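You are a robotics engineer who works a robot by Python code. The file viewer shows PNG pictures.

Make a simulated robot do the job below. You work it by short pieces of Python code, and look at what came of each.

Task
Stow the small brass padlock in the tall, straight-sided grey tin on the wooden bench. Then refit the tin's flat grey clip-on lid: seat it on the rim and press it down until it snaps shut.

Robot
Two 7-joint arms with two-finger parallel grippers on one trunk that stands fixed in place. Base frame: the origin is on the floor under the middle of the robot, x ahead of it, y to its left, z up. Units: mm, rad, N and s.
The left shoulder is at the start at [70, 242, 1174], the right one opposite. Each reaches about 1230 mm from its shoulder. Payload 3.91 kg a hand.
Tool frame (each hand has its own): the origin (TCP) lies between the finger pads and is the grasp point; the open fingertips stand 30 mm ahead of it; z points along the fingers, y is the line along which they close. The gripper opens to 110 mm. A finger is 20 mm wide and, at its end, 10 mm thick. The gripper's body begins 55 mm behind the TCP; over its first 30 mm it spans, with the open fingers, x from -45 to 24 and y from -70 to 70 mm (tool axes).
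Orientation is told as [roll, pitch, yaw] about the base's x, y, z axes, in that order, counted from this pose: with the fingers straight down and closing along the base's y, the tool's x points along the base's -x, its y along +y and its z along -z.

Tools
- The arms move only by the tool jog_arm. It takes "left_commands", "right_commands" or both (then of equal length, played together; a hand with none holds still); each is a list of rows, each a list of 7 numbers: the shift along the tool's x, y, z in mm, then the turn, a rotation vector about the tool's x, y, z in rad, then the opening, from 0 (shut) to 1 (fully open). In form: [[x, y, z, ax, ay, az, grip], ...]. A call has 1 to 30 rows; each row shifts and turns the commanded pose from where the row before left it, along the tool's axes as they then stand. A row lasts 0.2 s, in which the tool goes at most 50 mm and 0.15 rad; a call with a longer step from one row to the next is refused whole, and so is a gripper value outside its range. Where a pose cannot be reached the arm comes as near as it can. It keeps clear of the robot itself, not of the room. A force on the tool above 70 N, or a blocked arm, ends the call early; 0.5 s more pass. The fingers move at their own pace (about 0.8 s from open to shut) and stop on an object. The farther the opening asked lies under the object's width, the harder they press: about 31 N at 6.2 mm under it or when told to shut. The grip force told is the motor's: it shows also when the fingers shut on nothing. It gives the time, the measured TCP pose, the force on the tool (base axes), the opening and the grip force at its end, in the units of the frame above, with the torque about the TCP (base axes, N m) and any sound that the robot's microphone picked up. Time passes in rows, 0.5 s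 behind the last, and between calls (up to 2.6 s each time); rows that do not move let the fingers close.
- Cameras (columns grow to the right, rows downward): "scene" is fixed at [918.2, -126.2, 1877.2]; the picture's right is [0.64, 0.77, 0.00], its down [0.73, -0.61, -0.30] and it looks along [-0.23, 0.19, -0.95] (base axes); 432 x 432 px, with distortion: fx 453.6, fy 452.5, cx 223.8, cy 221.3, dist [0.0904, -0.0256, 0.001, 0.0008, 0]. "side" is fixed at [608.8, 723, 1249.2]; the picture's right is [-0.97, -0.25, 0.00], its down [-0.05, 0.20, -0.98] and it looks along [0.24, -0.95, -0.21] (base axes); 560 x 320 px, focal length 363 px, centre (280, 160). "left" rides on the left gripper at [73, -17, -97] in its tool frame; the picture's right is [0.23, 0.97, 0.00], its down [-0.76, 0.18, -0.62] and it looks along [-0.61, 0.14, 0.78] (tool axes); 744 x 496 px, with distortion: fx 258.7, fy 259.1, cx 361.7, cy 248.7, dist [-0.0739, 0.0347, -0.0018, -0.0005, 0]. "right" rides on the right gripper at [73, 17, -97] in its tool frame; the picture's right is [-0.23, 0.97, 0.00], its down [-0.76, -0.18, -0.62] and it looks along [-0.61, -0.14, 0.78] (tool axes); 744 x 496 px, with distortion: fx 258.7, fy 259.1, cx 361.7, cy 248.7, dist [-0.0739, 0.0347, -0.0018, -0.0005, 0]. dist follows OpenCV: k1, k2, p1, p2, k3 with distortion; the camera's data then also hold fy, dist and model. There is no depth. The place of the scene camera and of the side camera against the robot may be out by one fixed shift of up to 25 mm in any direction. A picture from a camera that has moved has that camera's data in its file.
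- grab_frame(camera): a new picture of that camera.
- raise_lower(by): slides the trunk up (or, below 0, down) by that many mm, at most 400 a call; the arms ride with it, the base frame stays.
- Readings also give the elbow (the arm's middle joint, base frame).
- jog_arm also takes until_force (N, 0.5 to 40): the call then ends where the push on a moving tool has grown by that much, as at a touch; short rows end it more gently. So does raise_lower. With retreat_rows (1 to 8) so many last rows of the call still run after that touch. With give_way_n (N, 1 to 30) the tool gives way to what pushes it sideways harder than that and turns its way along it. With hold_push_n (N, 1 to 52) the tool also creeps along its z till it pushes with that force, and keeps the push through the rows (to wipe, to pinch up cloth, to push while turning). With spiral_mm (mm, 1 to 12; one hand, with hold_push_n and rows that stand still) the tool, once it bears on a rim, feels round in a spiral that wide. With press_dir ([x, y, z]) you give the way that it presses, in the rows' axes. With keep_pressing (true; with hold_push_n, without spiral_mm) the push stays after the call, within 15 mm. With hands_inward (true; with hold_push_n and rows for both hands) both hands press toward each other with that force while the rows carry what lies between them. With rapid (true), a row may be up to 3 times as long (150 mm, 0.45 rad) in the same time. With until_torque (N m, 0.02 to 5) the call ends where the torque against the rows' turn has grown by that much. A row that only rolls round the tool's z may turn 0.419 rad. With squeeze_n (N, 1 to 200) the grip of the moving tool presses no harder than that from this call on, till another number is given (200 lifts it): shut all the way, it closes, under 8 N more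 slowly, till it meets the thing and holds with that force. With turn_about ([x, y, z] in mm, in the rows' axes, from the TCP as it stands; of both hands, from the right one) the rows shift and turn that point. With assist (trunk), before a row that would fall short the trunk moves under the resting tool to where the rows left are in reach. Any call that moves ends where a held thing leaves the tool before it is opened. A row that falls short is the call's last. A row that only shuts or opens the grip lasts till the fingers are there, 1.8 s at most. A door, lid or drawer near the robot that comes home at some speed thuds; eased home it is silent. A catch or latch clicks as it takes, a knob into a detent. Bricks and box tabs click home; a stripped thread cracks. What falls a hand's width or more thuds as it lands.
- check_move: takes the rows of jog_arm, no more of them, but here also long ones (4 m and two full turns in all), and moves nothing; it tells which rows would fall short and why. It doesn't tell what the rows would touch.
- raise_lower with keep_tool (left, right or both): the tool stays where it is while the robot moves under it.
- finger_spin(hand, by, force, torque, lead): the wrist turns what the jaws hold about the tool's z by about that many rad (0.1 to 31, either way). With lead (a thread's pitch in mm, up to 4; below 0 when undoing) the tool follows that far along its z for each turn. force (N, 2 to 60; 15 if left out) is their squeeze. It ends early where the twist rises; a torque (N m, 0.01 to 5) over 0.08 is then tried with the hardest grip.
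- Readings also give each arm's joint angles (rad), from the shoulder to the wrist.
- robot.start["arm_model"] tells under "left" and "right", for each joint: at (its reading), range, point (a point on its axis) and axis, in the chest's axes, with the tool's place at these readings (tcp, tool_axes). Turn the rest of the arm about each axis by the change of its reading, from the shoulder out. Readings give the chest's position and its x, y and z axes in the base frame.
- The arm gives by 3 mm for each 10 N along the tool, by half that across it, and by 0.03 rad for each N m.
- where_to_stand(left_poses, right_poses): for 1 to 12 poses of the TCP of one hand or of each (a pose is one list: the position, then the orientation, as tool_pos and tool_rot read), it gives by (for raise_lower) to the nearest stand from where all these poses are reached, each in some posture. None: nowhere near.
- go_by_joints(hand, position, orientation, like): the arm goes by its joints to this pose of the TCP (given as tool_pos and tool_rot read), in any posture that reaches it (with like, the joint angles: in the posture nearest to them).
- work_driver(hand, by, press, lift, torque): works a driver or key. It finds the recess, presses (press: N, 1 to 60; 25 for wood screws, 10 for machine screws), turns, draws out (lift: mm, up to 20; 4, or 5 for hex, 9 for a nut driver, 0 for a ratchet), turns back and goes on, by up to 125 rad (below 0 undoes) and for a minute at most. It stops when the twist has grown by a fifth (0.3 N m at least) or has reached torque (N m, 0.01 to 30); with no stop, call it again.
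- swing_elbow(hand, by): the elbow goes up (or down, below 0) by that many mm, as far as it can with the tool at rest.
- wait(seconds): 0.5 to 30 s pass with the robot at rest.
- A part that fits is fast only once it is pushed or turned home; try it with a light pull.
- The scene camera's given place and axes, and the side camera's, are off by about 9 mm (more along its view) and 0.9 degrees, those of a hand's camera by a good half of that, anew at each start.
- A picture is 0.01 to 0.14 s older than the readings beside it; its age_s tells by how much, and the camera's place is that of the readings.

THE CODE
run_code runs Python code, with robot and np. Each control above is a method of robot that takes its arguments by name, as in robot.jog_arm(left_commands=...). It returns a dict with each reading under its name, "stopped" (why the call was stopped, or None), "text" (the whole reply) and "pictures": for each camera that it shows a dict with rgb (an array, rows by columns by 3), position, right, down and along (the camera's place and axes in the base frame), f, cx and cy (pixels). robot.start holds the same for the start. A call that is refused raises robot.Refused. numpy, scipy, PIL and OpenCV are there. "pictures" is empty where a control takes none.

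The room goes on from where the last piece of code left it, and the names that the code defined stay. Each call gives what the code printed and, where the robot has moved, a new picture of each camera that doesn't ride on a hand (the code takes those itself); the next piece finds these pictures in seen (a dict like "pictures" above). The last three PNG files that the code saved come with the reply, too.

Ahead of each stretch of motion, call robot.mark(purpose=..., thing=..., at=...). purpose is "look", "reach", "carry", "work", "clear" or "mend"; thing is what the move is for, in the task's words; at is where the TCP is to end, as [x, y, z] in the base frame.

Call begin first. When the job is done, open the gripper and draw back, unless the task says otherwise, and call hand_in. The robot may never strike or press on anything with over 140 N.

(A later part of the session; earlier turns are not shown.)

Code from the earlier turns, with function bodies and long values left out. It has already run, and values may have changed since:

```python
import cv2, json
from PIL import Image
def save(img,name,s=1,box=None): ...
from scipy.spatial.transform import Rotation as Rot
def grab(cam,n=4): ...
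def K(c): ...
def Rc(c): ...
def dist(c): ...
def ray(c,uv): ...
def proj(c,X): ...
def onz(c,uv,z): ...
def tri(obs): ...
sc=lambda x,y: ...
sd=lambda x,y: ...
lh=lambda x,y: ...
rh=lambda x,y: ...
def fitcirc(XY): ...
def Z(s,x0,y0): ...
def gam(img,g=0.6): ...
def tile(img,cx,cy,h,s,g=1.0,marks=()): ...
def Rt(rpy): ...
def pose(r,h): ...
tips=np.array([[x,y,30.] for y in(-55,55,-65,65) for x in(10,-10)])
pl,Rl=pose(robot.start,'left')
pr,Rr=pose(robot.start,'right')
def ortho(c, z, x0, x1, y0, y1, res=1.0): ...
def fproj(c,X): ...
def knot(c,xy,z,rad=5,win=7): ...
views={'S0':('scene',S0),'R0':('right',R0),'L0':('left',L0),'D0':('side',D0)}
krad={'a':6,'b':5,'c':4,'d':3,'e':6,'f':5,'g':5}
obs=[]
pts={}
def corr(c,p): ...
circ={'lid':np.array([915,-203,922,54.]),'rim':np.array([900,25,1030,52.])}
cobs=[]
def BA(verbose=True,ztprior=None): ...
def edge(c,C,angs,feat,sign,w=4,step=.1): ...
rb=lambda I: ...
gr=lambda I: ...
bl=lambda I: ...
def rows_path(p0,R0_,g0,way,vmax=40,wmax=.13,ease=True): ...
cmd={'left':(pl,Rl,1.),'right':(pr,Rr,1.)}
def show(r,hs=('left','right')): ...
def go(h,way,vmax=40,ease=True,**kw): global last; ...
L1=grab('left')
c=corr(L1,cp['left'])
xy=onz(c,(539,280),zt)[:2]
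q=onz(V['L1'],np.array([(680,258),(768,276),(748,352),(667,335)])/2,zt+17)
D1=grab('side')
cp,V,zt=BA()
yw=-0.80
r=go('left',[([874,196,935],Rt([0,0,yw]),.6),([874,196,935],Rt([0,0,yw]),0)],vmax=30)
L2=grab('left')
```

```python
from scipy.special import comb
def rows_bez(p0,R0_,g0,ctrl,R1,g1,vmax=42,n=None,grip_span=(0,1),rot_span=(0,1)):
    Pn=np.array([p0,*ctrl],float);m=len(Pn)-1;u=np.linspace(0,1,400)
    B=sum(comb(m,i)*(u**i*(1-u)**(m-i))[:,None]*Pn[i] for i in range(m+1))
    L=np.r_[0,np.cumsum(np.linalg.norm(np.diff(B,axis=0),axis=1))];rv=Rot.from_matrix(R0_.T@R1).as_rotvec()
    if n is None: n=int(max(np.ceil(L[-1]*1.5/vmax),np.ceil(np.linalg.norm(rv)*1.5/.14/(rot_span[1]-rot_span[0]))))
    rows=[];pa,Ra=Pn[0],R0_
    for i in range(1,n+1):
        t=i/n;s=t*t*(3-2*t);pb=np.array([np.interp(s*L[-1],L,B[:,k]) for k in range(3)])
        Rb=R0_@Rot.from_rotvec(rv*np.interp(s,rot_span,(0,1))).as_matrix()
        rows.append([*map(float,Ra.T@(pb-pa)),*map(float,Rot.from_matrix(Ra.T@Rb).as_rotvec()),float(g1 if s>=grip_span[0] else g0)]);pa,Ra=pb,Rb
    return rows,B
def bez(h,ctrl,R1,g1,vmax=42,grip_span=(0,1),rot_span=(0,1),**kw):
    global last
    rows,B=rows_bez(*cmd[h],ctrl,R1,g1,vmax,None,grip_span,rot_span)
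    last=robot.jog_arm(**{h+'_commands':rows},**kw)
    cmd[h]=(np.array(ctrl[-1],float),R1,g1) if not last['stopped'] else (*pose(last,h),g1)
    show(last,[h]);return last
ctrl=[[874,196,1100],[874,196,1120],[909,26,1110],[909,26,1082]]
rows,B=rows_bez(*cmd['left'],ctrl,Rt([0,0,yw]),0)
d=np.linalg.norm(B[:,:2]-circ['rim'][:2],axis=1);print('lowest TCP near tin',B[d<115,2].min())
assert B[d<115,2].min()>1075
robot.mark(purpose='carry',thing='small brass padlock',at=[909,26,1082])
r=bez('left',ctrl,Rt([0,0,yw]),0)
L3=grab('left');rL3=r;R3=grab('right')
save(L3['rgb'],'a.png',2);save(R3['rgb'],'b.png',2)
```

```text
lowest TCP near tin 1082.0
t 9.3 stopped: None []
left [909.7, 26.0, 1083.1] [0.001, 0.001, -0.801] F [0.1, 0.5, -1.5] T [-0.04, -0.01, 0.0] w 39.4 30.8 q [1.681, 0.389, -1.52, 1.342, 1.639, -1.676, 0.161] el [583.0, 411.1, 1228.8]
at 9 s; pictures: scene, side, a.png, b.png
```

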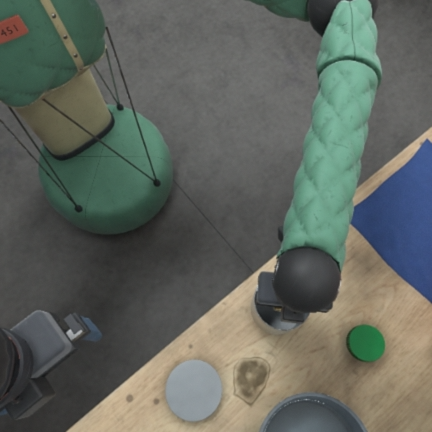

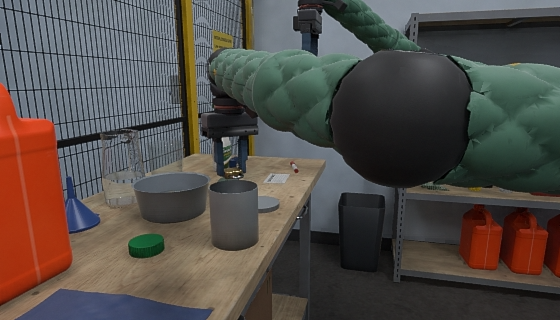

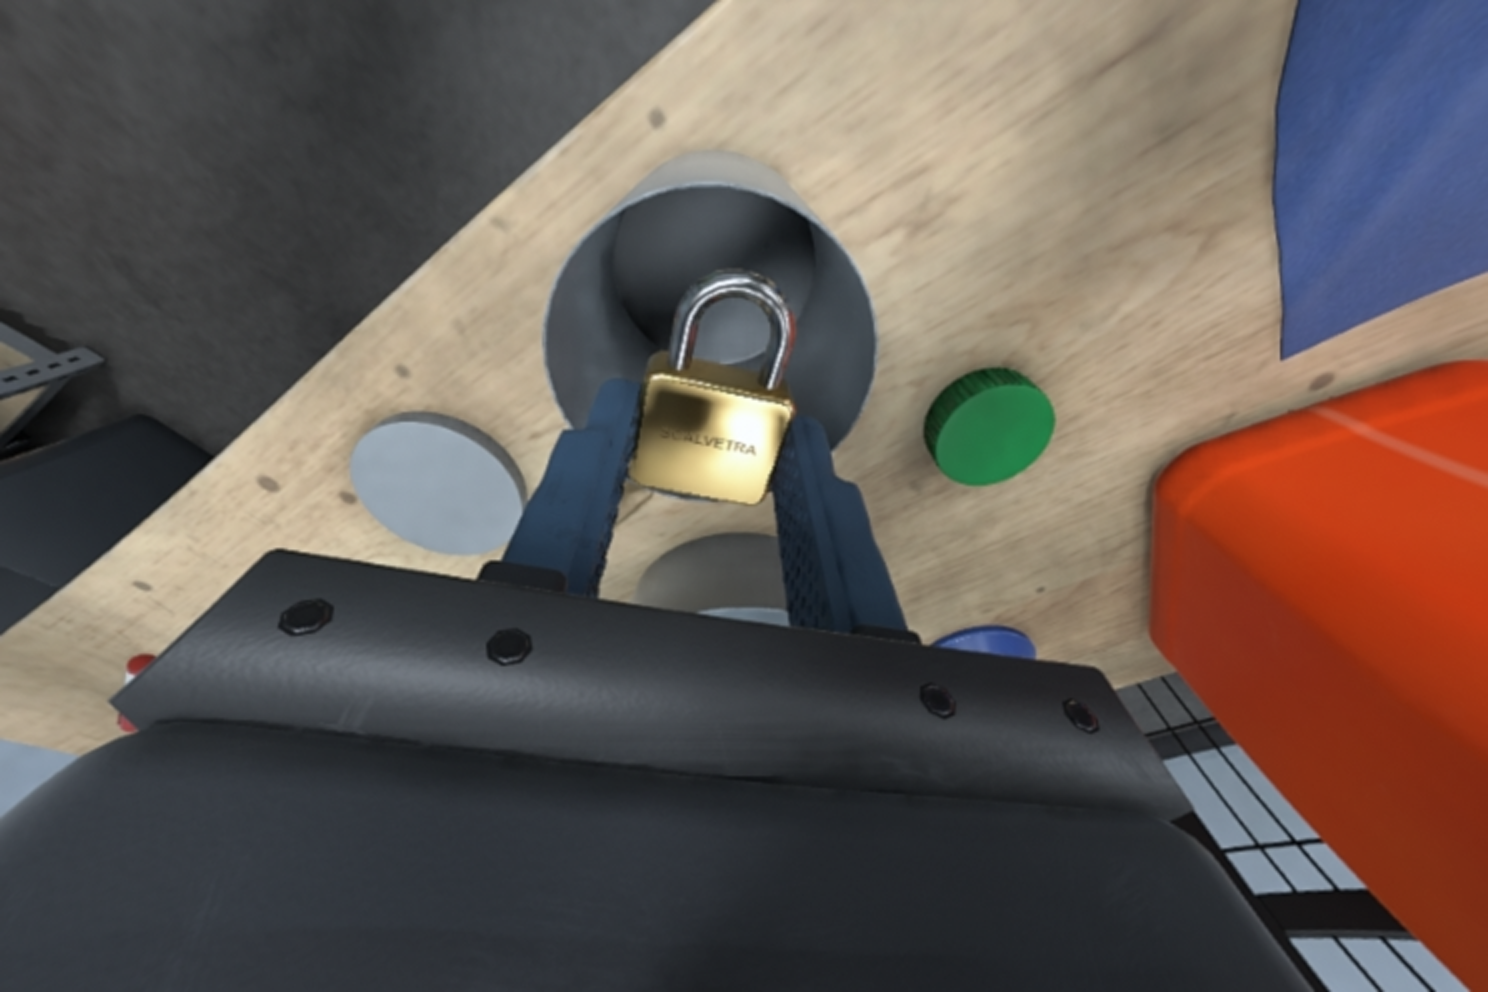

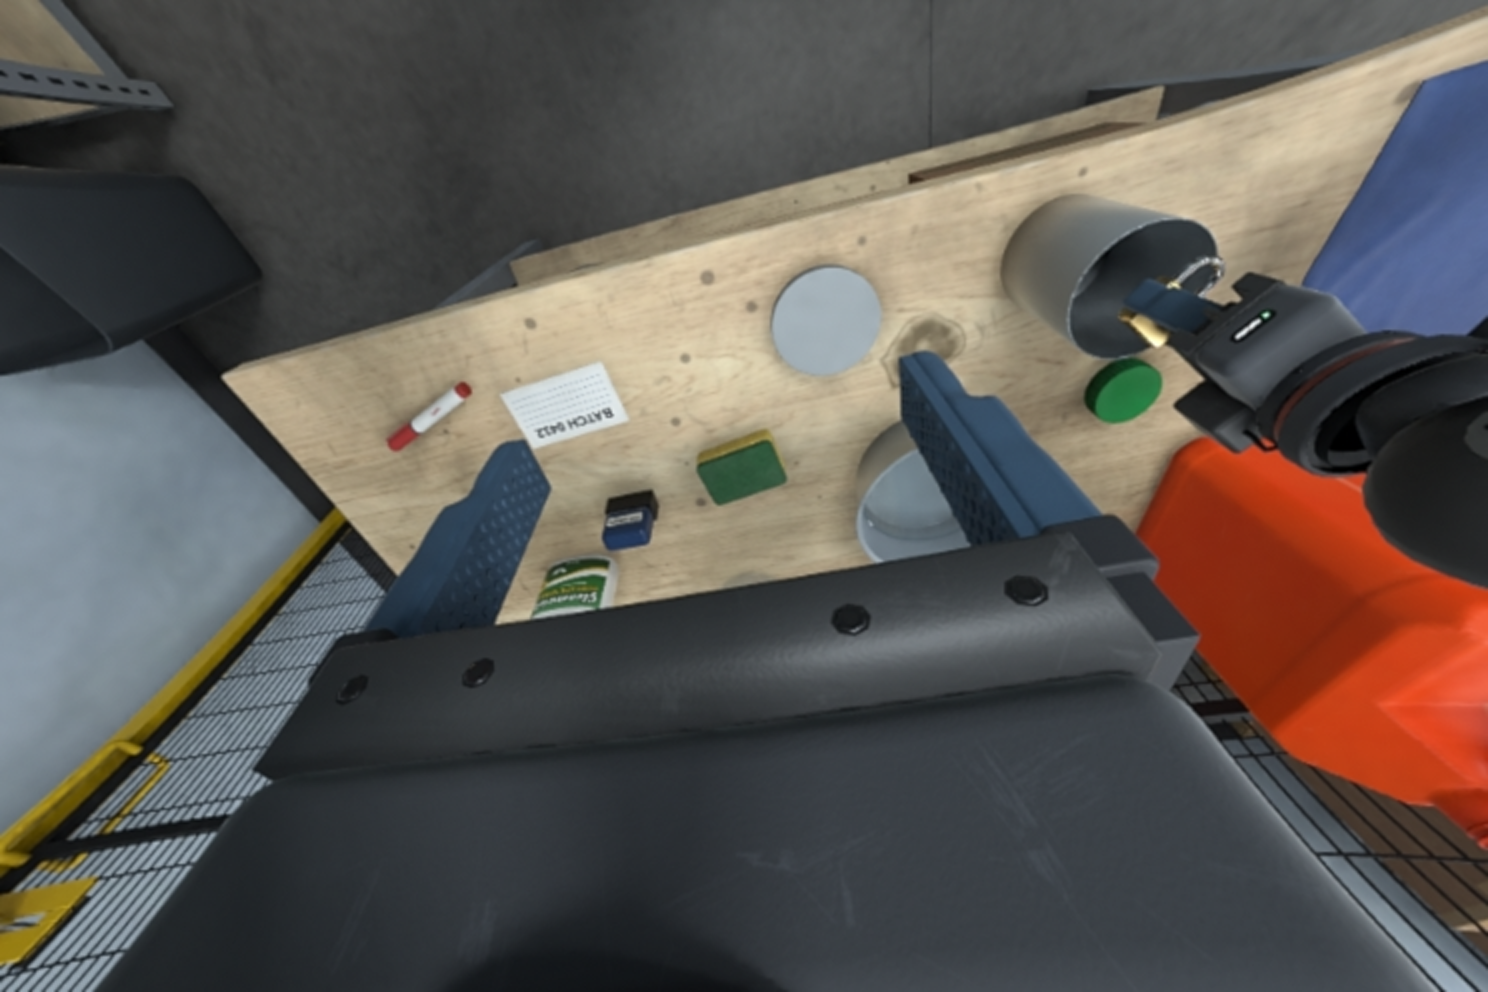

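```python
views['L3']=('left',L3);c=corr(L3,cp['left'])
for k in 'acdeh':
    uv,s=knot(c,pts[k],zt,krad[k],6);print(k,(uv-proj(c,np.r_[pts[k],zt])).round(1),s);obs.append(('L3',k,uv,.25))
er=edge(c,circ['rim'],np.r_[0:90:4,175:265:4],rb,1,3);print(fitcirc(onz(c,er,circ['rim'][2])[:,:2]))
el=np.r_[edge(c,circ['lid'],np.arange(-140,-5,6),rb,1,6),edge(c,circ['lid'],np.arange(50,190,6),bl,-1,4)];print(fitcirc(onz(c,el,circ['lid'][2])[:,:2]))
cobs+= [('L3','rim',er,.5),('L3','lid',el,.8)]
cp,V,zt=BA()
def overlay(c,circles=(),points=(),s=3,box=None,g=1):
    im=cv2.resize(gam(c['rgb'],g),None,fx=s,fy=s,interpolation=cv2.INTER_CUBIC);a=np.radians(np.arange(0,360,5))
    cols=[(255,0,0),(0,255,0),(255,255,0),(255,0,255)]
    for i,C in enumerate(circles):
        for u in fproj(c,np.c_[C[0]+C[3]*np.cos(a),C[1]+C[3]*np.sin(a),np.full(len(a),C[2])]): cv2.circle(im,tuple(int(v) for v in (u+.5)*s),1,cols[i%4],-1)
    for X in points: cv2.circle(im,tuple(int(v) for v in (fproj(c,X)[0]+.5)*s),2,(0,255,255),-1)
    return im if box is None else im[box[1]*s:box[3]*s,box[0]*s:box[2]*s]
base=circ['rim'].copy();base[2]=zt;lb=circ['lid'].copy();lb[2]=zt
Image.fromarray(overlay(V['L3'],[circ['rim'],base,circ['lid'],lb],s=5,box=(160,60,450,290))).save('a.png')
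```

```text
a [-0.2  0.7] -24.70081652769403
c [-0.   0.7] -17.97451690261275
d [0.8 0.2] -20.54831221386351
e [-0.3  0.9] -23.105099308736897
h [ 0.8 -0.2] -15.845618340365903
(array([906.8746032,  29.3018213]), np.float64(53.17189973367993), np.float64(0.32600649184629843))
(array([ 921.50852258, -200.91690676]), np.float64(55.597475849860345), np.float64(0.18214561385566805))
scene [ 3.   4.4 11.5] [-0.27  0.12 -0.01]
side [ -9.3   0.5 -13.6] [-0.43 -0.36  0.32]
left [4.6 0.3 1.7] [0.54 0.19 0.32]
right [ 4.1  1.1 -5.8] [0.21 0.13 0.25]
zt 899.1 0.8 cost 38.9636513319265 432
lid [ 921.04 -199.63  912.54   55.34] [0.69 0.62 0.81 0.12]
rim [ 906.43   29.18 1025.87   52.91] [0.5  0.43 0.64 0.16]
[]
at 9 s; pictures: a.png
```

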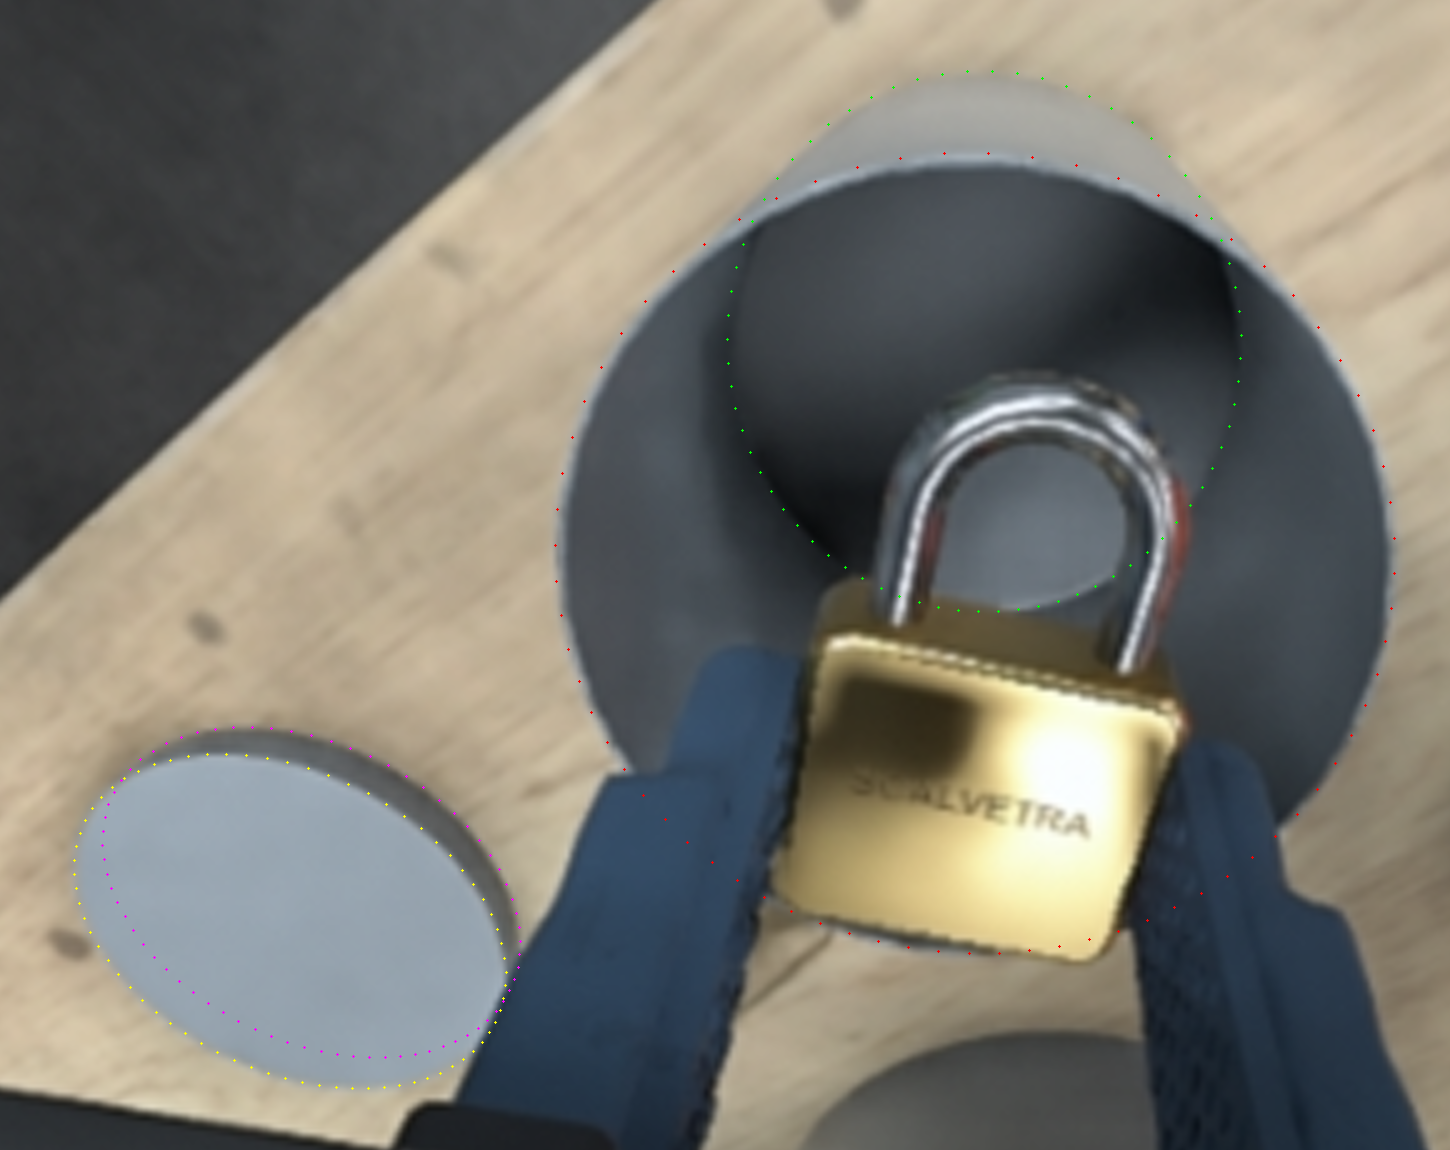

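```python
robot.mark(purpose='carry',thing='small brass padlock',at=[909,27,975])
r=go('left',[([909,27,975],Rt([0,0,yw]),0)],vmax=24)
if not r['stopped'] and np.linalg.norm(r['left_contact_force'])<4:
    robot.mark(purpose='clear',thing='small brass padlock',at=[909,27,975])
    r=go('left',[([909,27,975],Rt([0,0,yw]),.46)])
    print(r['text'])
L4=grab('left');rL4=r
save(gam(L4['rgb'],.7),'a.png',2)
```

```text
t 11.3 stopped: None []
left [909.0, 27.4, 975.7] [0.001, 0.001, -0.801] F [0.6, 0.3, -1.0] T [0.01, 0.0, 0.03] w 39.4 30.7 q [1.567, 0.401, -1.559, 1.37, 1.555, -1.574, 0.168] el [583.3, 419.7, 1171.9]
t 13.1 stopped: None []
left [908.9, 27.6, 976.2] [0.001, 0.001, -0.801] F [0.2, -0.8, -0.2] T [-0.01, -0.02, -0.01] w 50.1 0.0 q [1.574, 0.401, -1.571, 1.37, 1.564, -1.566, 0.168] el [581.9, 419.6, 1175.3]
t: 13.1
left_tool_pos: [908.9, 27.6, 976.2]
left_tool_rot: [0.001, 0.001, -0.801]
left_contact_force: [0.2, -0.8, -0.2]
left_mean force: [-0.14, -0.05, -0.24]
left_torque: [-0.01, -0.02, -0.01]
left_grip_width: 50.1
left_finger_force: 0.0
left_joint angles: [1.574, 0.401, -1.571, 1.37, 1.564, -1.566, 0.168]
left_elbow: [581.9, 419.6, 1175.3]
right_tool_pos: [794.6, -282.0, 1324.5]
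right_tool_rot: [0.0, 0.002, 0.0]
right_contact_force: [0.1, -0.5, -0.2]
right_mean force: [-0.07, 0.0, 0.21]
right_torque: [0.0, 0.0, -0.04]
right_grip_width: 110.0
right_finger_force: 0.1
right_joint angles: [1.868, 0.778, -1.33, 1.566, -1.351, 2.009, -2.281]
right_elbow: [459.6, -595.9, 1300.1]
left joints allow a turn about the tool's z of: [3.142, -2.793]
trunk travel left (down, up): [-619.0, 321.0]
chest position: [14.0, -2.1, 1172.5]
chest axes: [[0.9999, 0.0, -0.0112], [0.0, 1.0, 0.0017], [0.0112, -0.0017, 0.9999]]
at 13 s; pictures: scene, side, a.png
```

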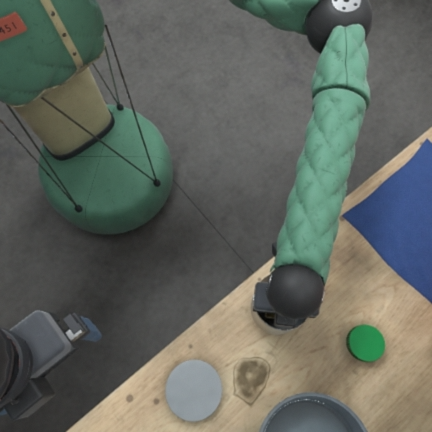

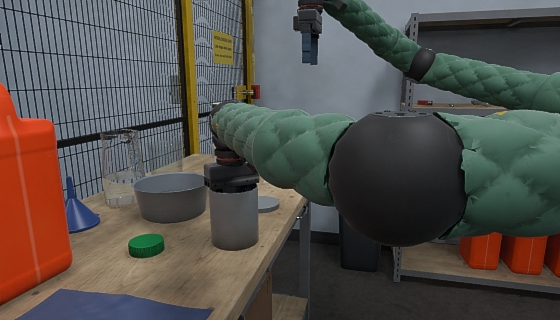

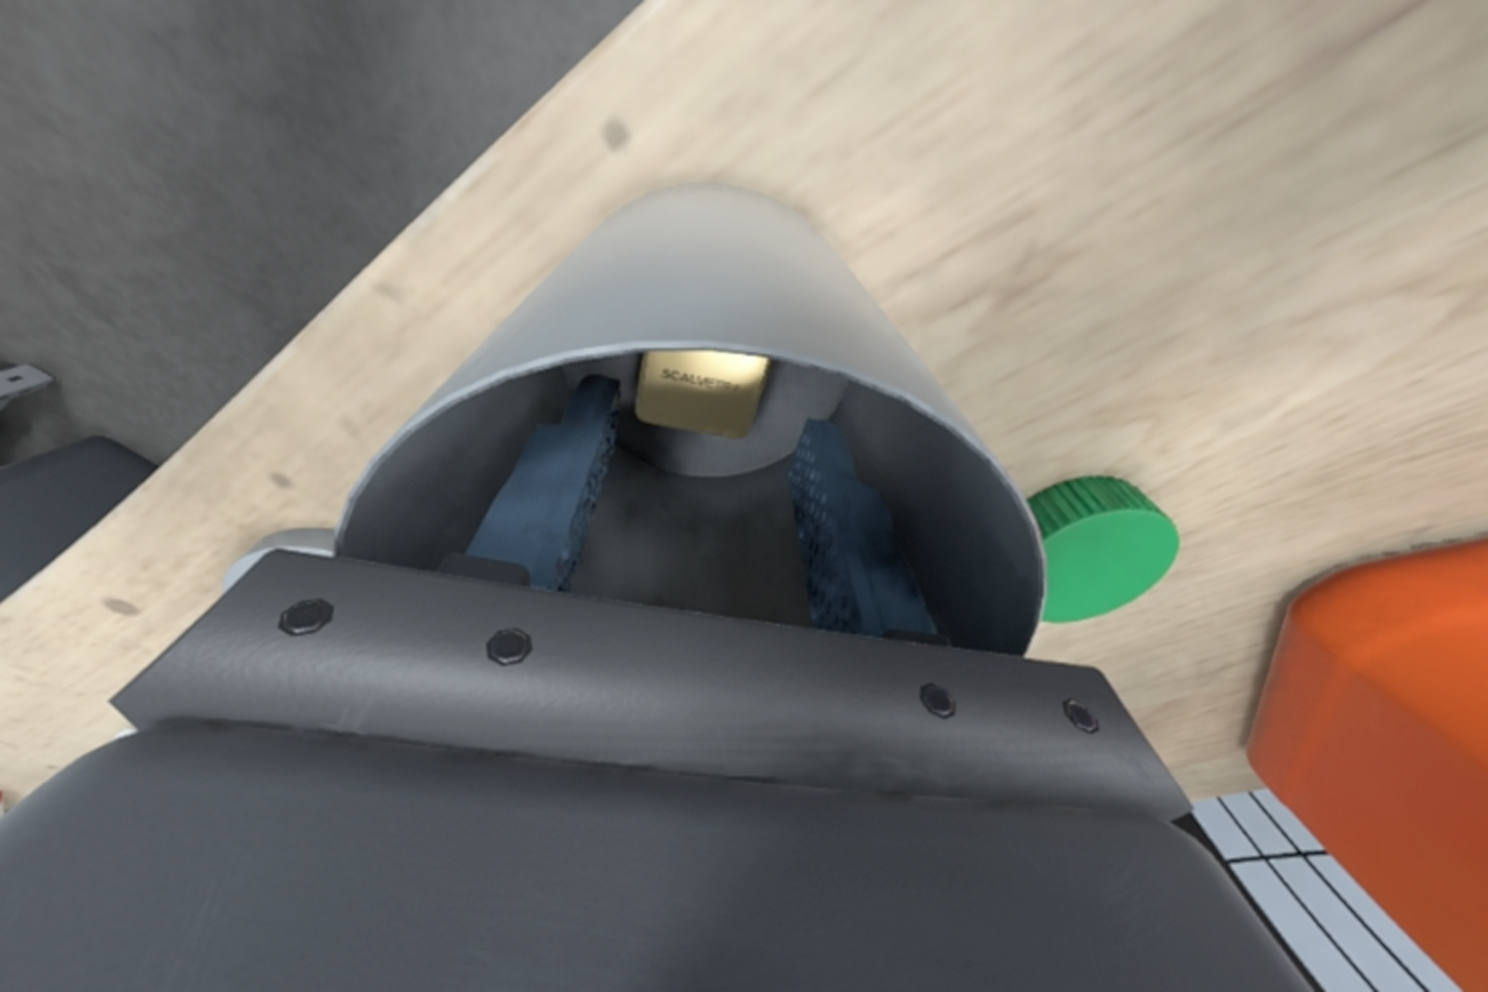

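```python
cl=[[909,27,1150],[909,27,1210],[790,215,1245]]
cr=[[880,-212,1200],[895,-200,1080],[895,-200,966]]
rl,B=rows_bez(*cmd['left'],cl,Rt([0,0,yw]),.46,n=16)
print('side drift while in tin',np.linalg.norm(B[B[:,2]<1065,:2]-B[0,:2],axis=1).max())
rr,_=rows_bez(*cmd['right'],cr,Rt([0,0,0]),1,n=16)
print(robot.check_move(left_commands=rl,right_commands=rr)['text'])
robot.mark(purpose='reach',thing="tin's flat grey clip-on lid",at=cr[-1])
r=robot.jog_arm(left_commands=rl,right_commands=rr);show(r)
cmd['left']=(np.array(cl[-1],float),Rt([0,0,yw]),.46);cmd['right']=(np.array(cr[-1],float),Rt([0,0,0]),1.)
R5=grab('right');L5=grab('left');r5=r
save(R5['rgb'],'a.png',2);save(L5['rgb'],'b.png',2)
```

```text
side drift while in tin 1.5991088281541084
every row is in reach
t 17.3 stopped: None []
left [789.7, 215.4, 1245.8] [0.001, 0.003, -0.801] F [-0.4, -0.6, -0.2] T [-0.01, 0.01, -0.03] w 50.1 0.0 q [1.88, 0.754, -1.489, 1.669, 1.82, -1.833, 0.157] el [469.3, 588.0, 1305.4]
right [893.6, -203.0, 966.4] [0.0, 0.002, 0.0] F [-0.6, -0.5, 1.0] T [0.01, 0.04, -0.03] w 110.0 0.0 q [1.625, 0.663, -1.667, 1.499, -1.532, 1.504, -2.309] el [517.5, -545.6, 1194.1]
at 17 s; pictures: scene, side, a.png, b.png
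```

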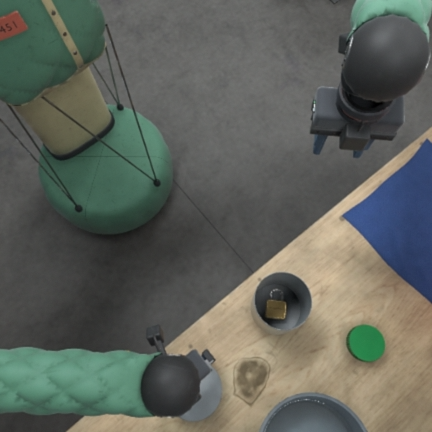

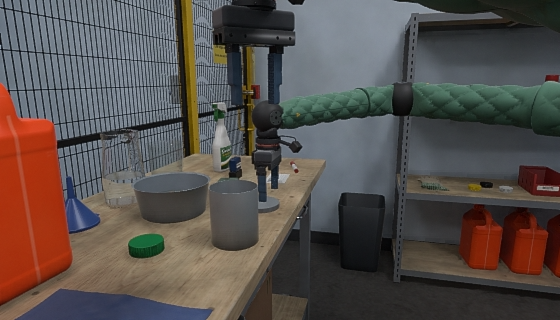

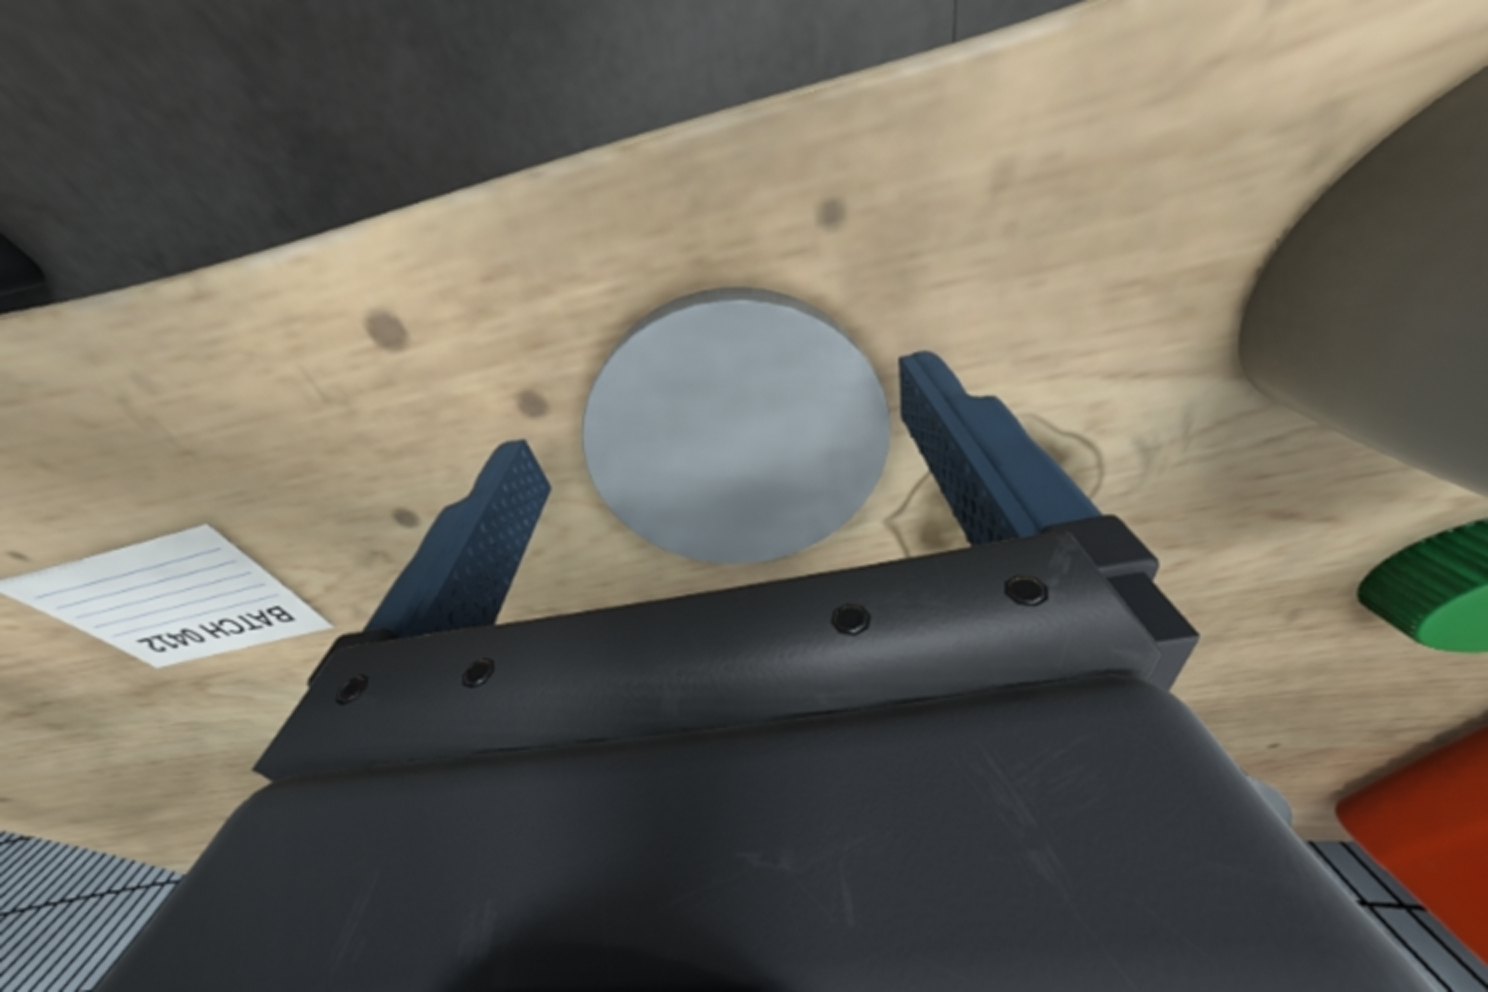

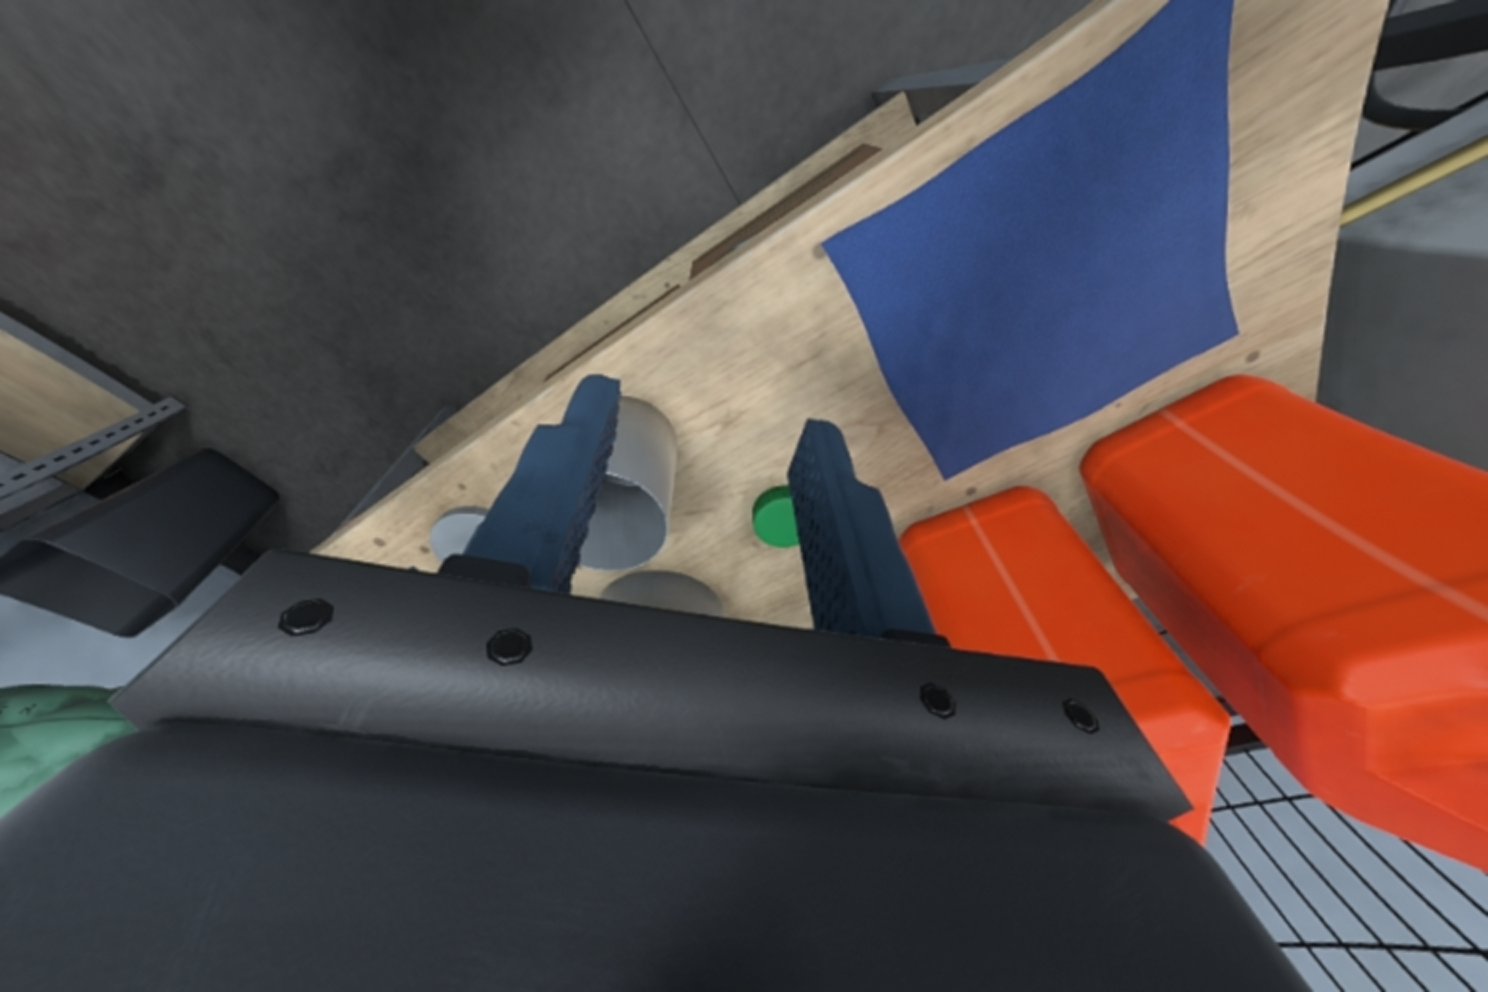

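```python
views['R5']=('right',R5);c=corr(R5,cp['right'])
for k in 'abcf':
    uv,s=knot(c,pts[k],zt,krad[k],6);print(k,(uv-proj(c,np.r_[pts[k],zt])).round(1),s);obs.append(('R5',k,uv,.3))
el=np.r_[edge(c,circ['lid'],np.arange(-120,100,6),rb,1,4),edge(c,circ['lid'],np.arange(140,205,6),bl,-1,3)];print(fitcirc(onz(c,el,circ['lid'][2])[:,:2]))
cobs+= [('R5','lid',el,.5)]
views['L4']=('left',L4);c=corr(L4,cp['left'])
for k in 'acd':
    uv,s=knot(c,pts[k],zt,krad[k],6);print(k,(uv-proj(c,np.r_[pts[k],zt])).round(1),s);obs.append(('L4',k,uv,.3))
er=edge(c,circ['rim'],np.r_[60:85:4,200:235:4],gr,1,3);cobs+=[('L4','rim',er,.5)]
cp,V,zt=BA()
p5,R5t=pose(r5,'right');c=corr(R5,cp['right'])
print('lid centre rel TCP',fitcirc(onz(c,el,circ['lid'][2])[:,:2]-p5[:2]))
for uv in [(261.6,219.5),(275.3,244),(449,178.5),(450.3,209.3)]: print('tip',(onz(c,uv,p5[2]-30)-p5).round(1))
lb=circ['lid'].copy();lb[2]=zt;base=circ['rim'].copy();base[2]=zt
Image.fromarray(overlay(V['R5'],[circ['lid'],lb,base],p5+tips@R5t.T,s=4,box=(240,110,660,300))).save('a.png')
Image.fromarray(overlay(V['L4'],[circ['rim'],base],s=3,box=(140,70,560,350))).save('b.png')
```

```text
a [2.  0.3] -22.98141450411788
b [ 1.4 -0.7] -20.466921130831665
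c [ 0.4 -0.1] -16.308739379280297
f [ 0.5 -0.8] -18.78634005431519
(array([ 920.84098011, -199.06983841]), np.float64(54.91863717860552), np.float64(0.1168344732932314))
a [ 0.9 -0.7] -24.52955699824784
c [ 0.3 -0.7] -17.97280090726744
d [-1.4  1.2] -20.899550456865825
scene [ 3.   4.9 11.4] [-0.26  0.11 -0.01]
side [ -9.5   0.4 -14.5] [-0.45 -0.35  0.3 ]
left [4.8 0.2 1.5] [0.51 0.17 0.32]
right [ 3.9  1.3 -6.1] [0.23 0.1  0.24]
zt 898.4 0.6 cost 67.30092194353546 518
lid [ 921.2  -199.99  911.91   55.35] [0.48 0.42 0.61 0.1 ]
rim [ 906.61   28.93 1025.45   52.9 ] [0.41 0.37 0.52 0.15]
[]
lid centre rel TCP (array([27.64302518,  3.57959651]), np.float64(55.237707065544136), np.float64(0.11532052442053153))
tip [ -8.6 -54.2 -30. ]
tip [ 10.5 -54.  -30. ]
tip [ -9.   56.4 -30. ]
tip [ 10.6  56.6 -30. ]
at 17 s; pictures: a.png, b.png
```

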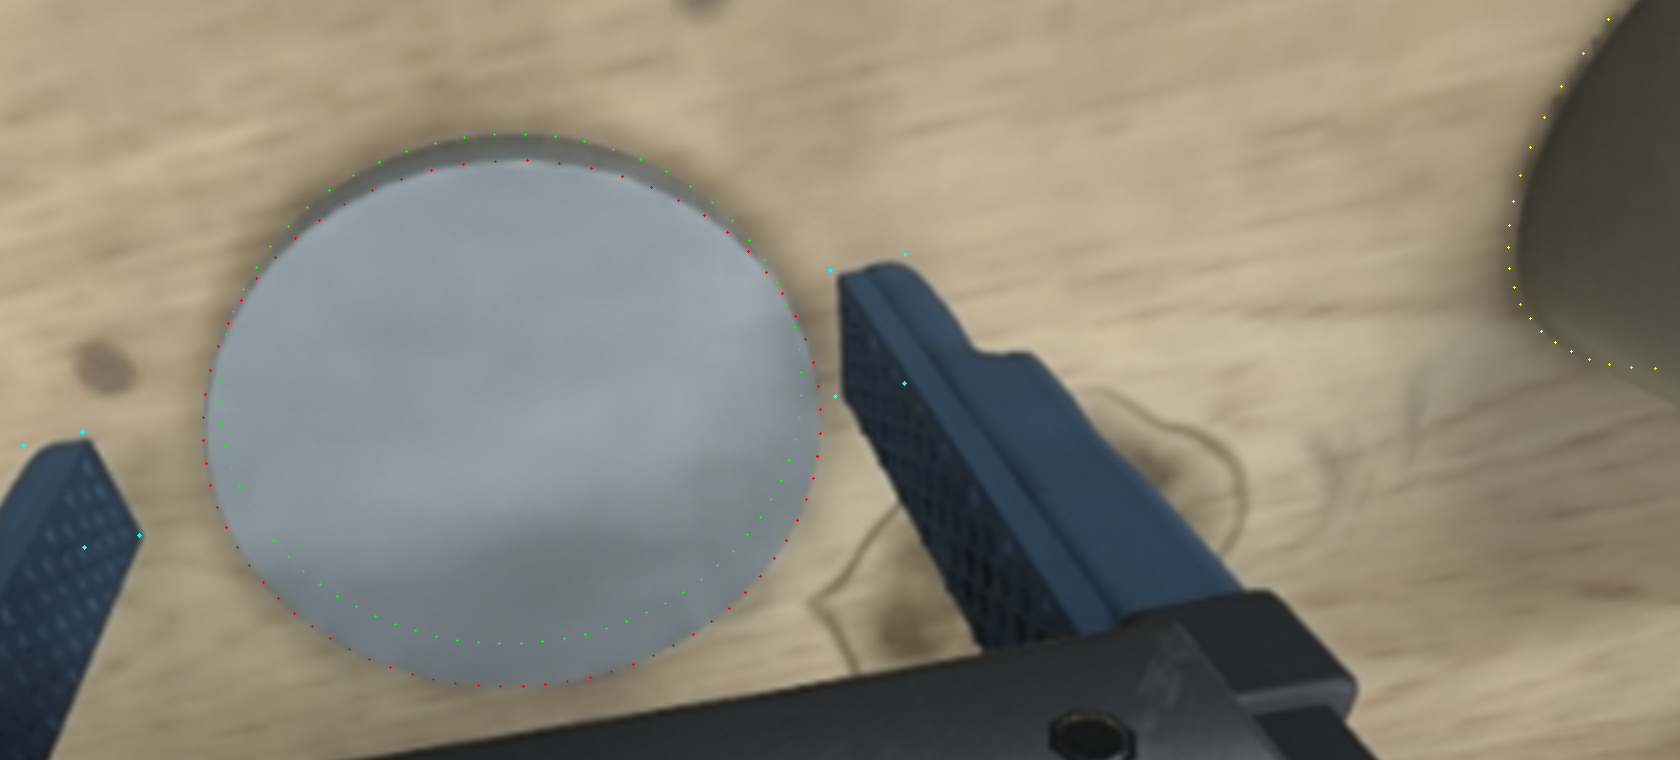

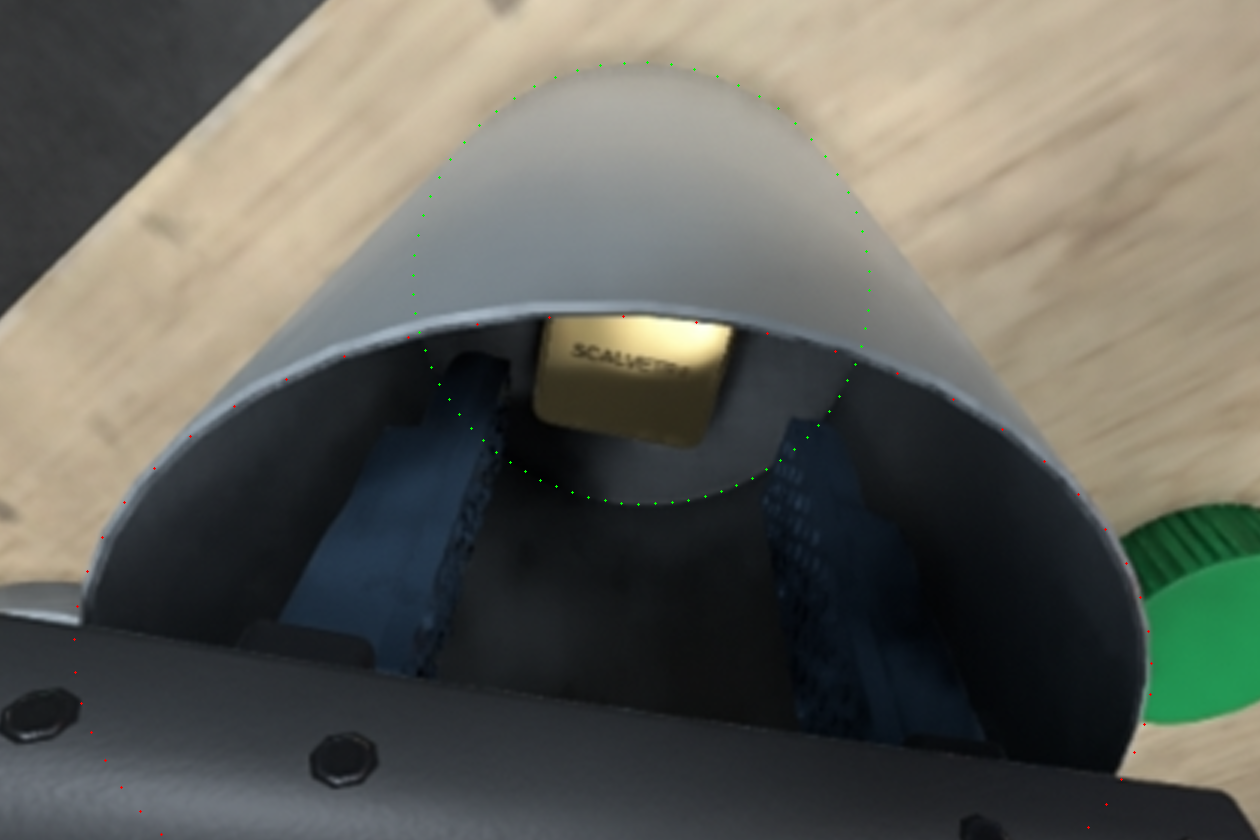

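```python
cmd['right']=(p5,Rt([0,0,0]),1.)
RD=Rt([0,0,0])
robot.mark(purpose='reach',thing="tin's flat grey clip-on lid",at=[901,-200.6,931.3])
r=go('right',[(p5+[0,2.4,-12],RD,1),(p5+[1,2.4,-28],RD,1),(p5+[7.5,2.4,-35],RD,1)],vmax=5,ease=False,until_force=5)
R6=grab('right');r6=r
def lidfit(Rf,r,C0,angs1=np.r_[-70:-40:4,30:65:4],angs2=np.arange(135,215,4),w=4):
    c=corr(Rf,cp['right']);p,_=pose(r,'right')
    el=np.r_[edge(c,C0,angs1,rb,1,w),edge(c,C0,angs2,bl,-1,w)]
    f=fitcirc(onz(c,el,C0[2])[:,:2]);print('lid',f,'rel',f[0]-p[:2]);return c,el,np.r_[f[0],C0[2],f[1]]
c,el,C=lidfit(R6,r6,circ['lid'])
Image.fromarray(overlay(c,[C],s=4,box=(220,120,520,330))).save('a.png')
```

```text
t 20.0 stopped: None []
right [900.5, -198.6, 933.7] [0.0, 0.002, 0.0] F [0.4, 0.0, 0.8] T [0.0, 0.0, 0.02] w 110.0 0.0 q [1.588, 0.646, -1.676, 1.471, -1.555, 1.473, -2.318] el [523.1, -541.0, 1176.9]
lid (array([ 920.33995943, -197.25866751]), np.float64(54.53514305183902), np.float64(0.9947469096921977)) rel [19.83995943  1.34133249]
at 20 s; pictures: scene, side, a.png
```

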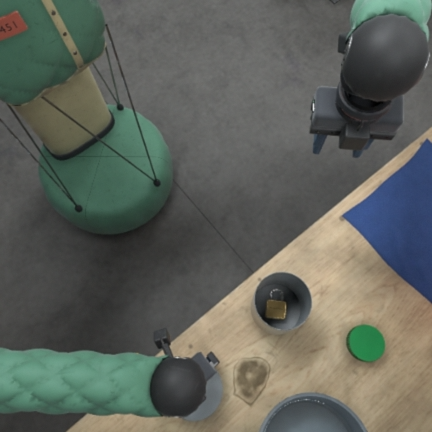

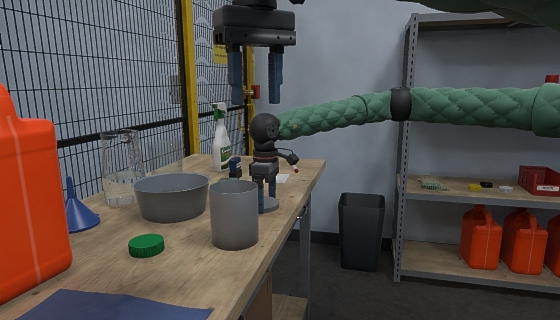

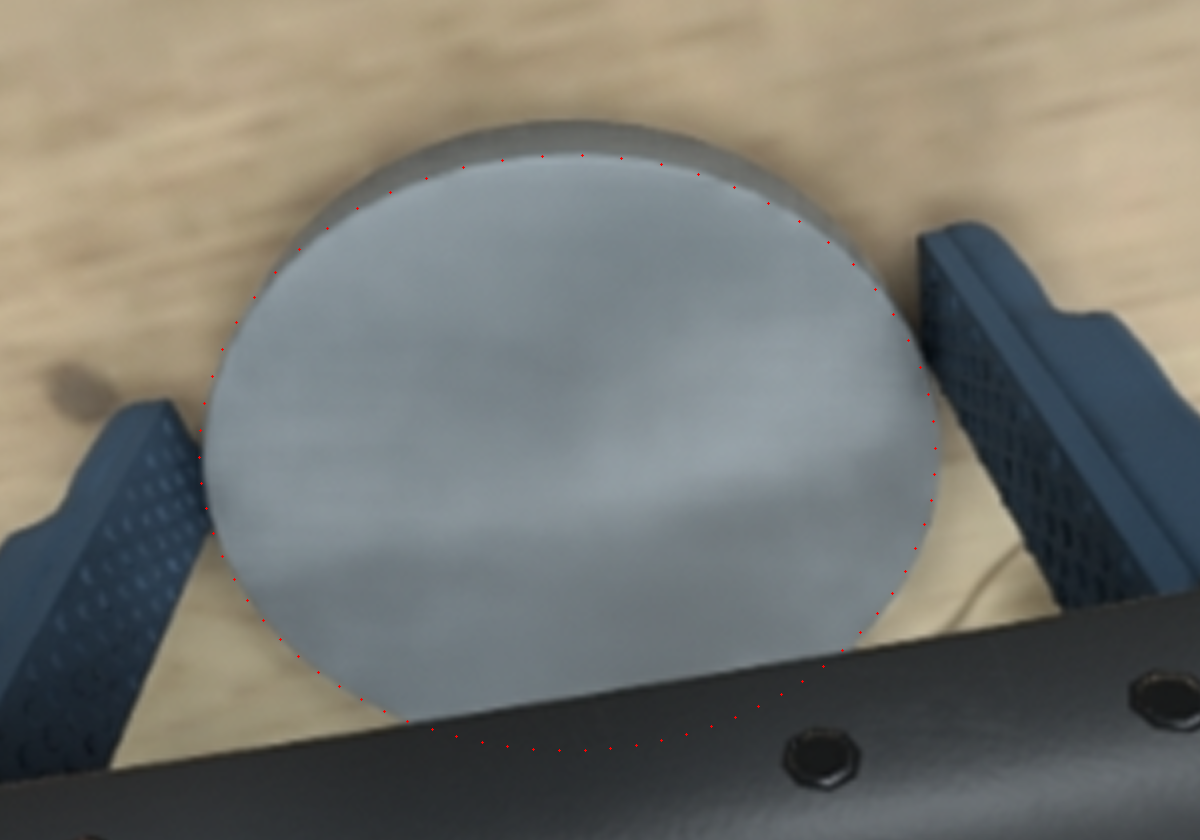

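```python
print(r5['text']);print(r6['text'])
c=corr(R6,cp['right'])
for k in 'acf':
    uv,s=knot(c,pts[k],zt,krad[k],6);print(k,(onz(c,uv,zt)[:2]-pts[k]).round(1))
c5=corr(R5,cp['right'])
for k in 'acf':
    uv,s=knot(c5,pts[k],zt,krad[k],6);print(k,(onz(c5,uv,zt)[:2]-pts[k]).round(1))
c,el,C=lidfit(R6,r6,np.r_[C[:3],55.2],np.r_[-78:-46:3,48:80:3],w=3)
Cb=C.copy();Cb[2]=zt
p6,_=pose(r6,'right')
Image.fromarray(overlay(c,[C,Cb],[p6*[1,1,0]+[10.5,y,z] for y in(-54,56.5) for z in (C[2],p6[2]-30)],s=6,box=(240,140,490,320),g=.6)).save('a.png')
```

```text
t: 17.3
left_tool_pos: [789.7, 215.4, 1245.8]
left_tool_rot: [0.001, 0.003, -0.801]
left_contact_force: [-0.4, -0.6, -0.2]
left_torque: [-0.01, 0.01, -0.03]
left_grip_width: 50.1
left_finger_force: 0.0
left_joint angles: [1.88, 0.754, -1.489, 1.669, 1.82, -1.833, 0.157]
left_elbow: [469.3, 588.0, 1305.4]
right_tool_pos: [893.6, -203.0, 966.4]
right_tool_rot: [0.0, 0.002, 0.0]
right_contact_force: [-0.6, -0.5, 1.0]
right_torque: [0.01, 0.04, -0.03]
right_grip_width: 110.0
right_finger_force: 0.0
right_joint angles: [1.625, 0.663, -1.667, 1.499, -1.532, 1.504, -2.309]
right_elbow: [517.5, -545.6, 1194.1]
left joints allow a turn about the tool's z of: [3.142, -2.967]
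right joints allow a turn about the tool's z of: [5.236, -0.524]
trunk travel left (down, up): [-619.0, 321.0]
chest position: [13.0, 0.1, 1173.8]
chest axes: [[0.9999, 0.0001, -0.011], [-0.0001, 1.0, -0.0002], [0.011, 0.0002, 0.9999]]
t: 20.0
left_tool_pos: [789.2, 215.2, 1246.1]
left_tool_rot: [0.001, 0.001, -0.801]
left_contact_force: [0.2, 0.1, -0.5]
left_torque: [-0.01, 0.0, 0.01]
left_grip_width: 50.1
left_finger_force: 0.0
left_joint angles: [1.88, 0.754, -1.487, 1.67, 1.822, -1.833, 0.157]
left_elbow: [469.3, 588.0, 1305.4]
right_tool_pos: [900.5, -198.6, 933.7]
right_tool_rot: [0.0, 0.002, 0.0]
right_contact_force: [0.4, 0.0, 0.8]
right_torque: [0.0, 0.0, 0.02]
right_grip_width: 110.0
right_finger_force: 0.0
right_joint angles: [1.588, 0.646, -1.676, 1.471, -1.555, 1.473, -2.318]
right_elbow: [523.1, -541.0, 1176.9]
right joints allow a turn about the tool's z of: [5.236, -0.524]
trunk travel left (down, up): [-619.0, 321.0]
chest position: [13.0, 0.2, 1173.8]
chest axes: [[0.9999, 0.0, -0.011], [0.0, 1.0, -0.0003], [0.011, 0.0003, 0.9999]]
a [-0.2  3.3]
c [-0.5  1.5]
f [-0.3  3.8]
a [0.3 0.8]
c [0.  0.5]
f [0.  0.5]
lid (array([ 920.63556402, -196.68147369]), np.float64(54.75921892523318), np.float64(0.09439328563814231)) rel [20.13556402  1.91852631]
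at 20 s; pictures: a.png
```

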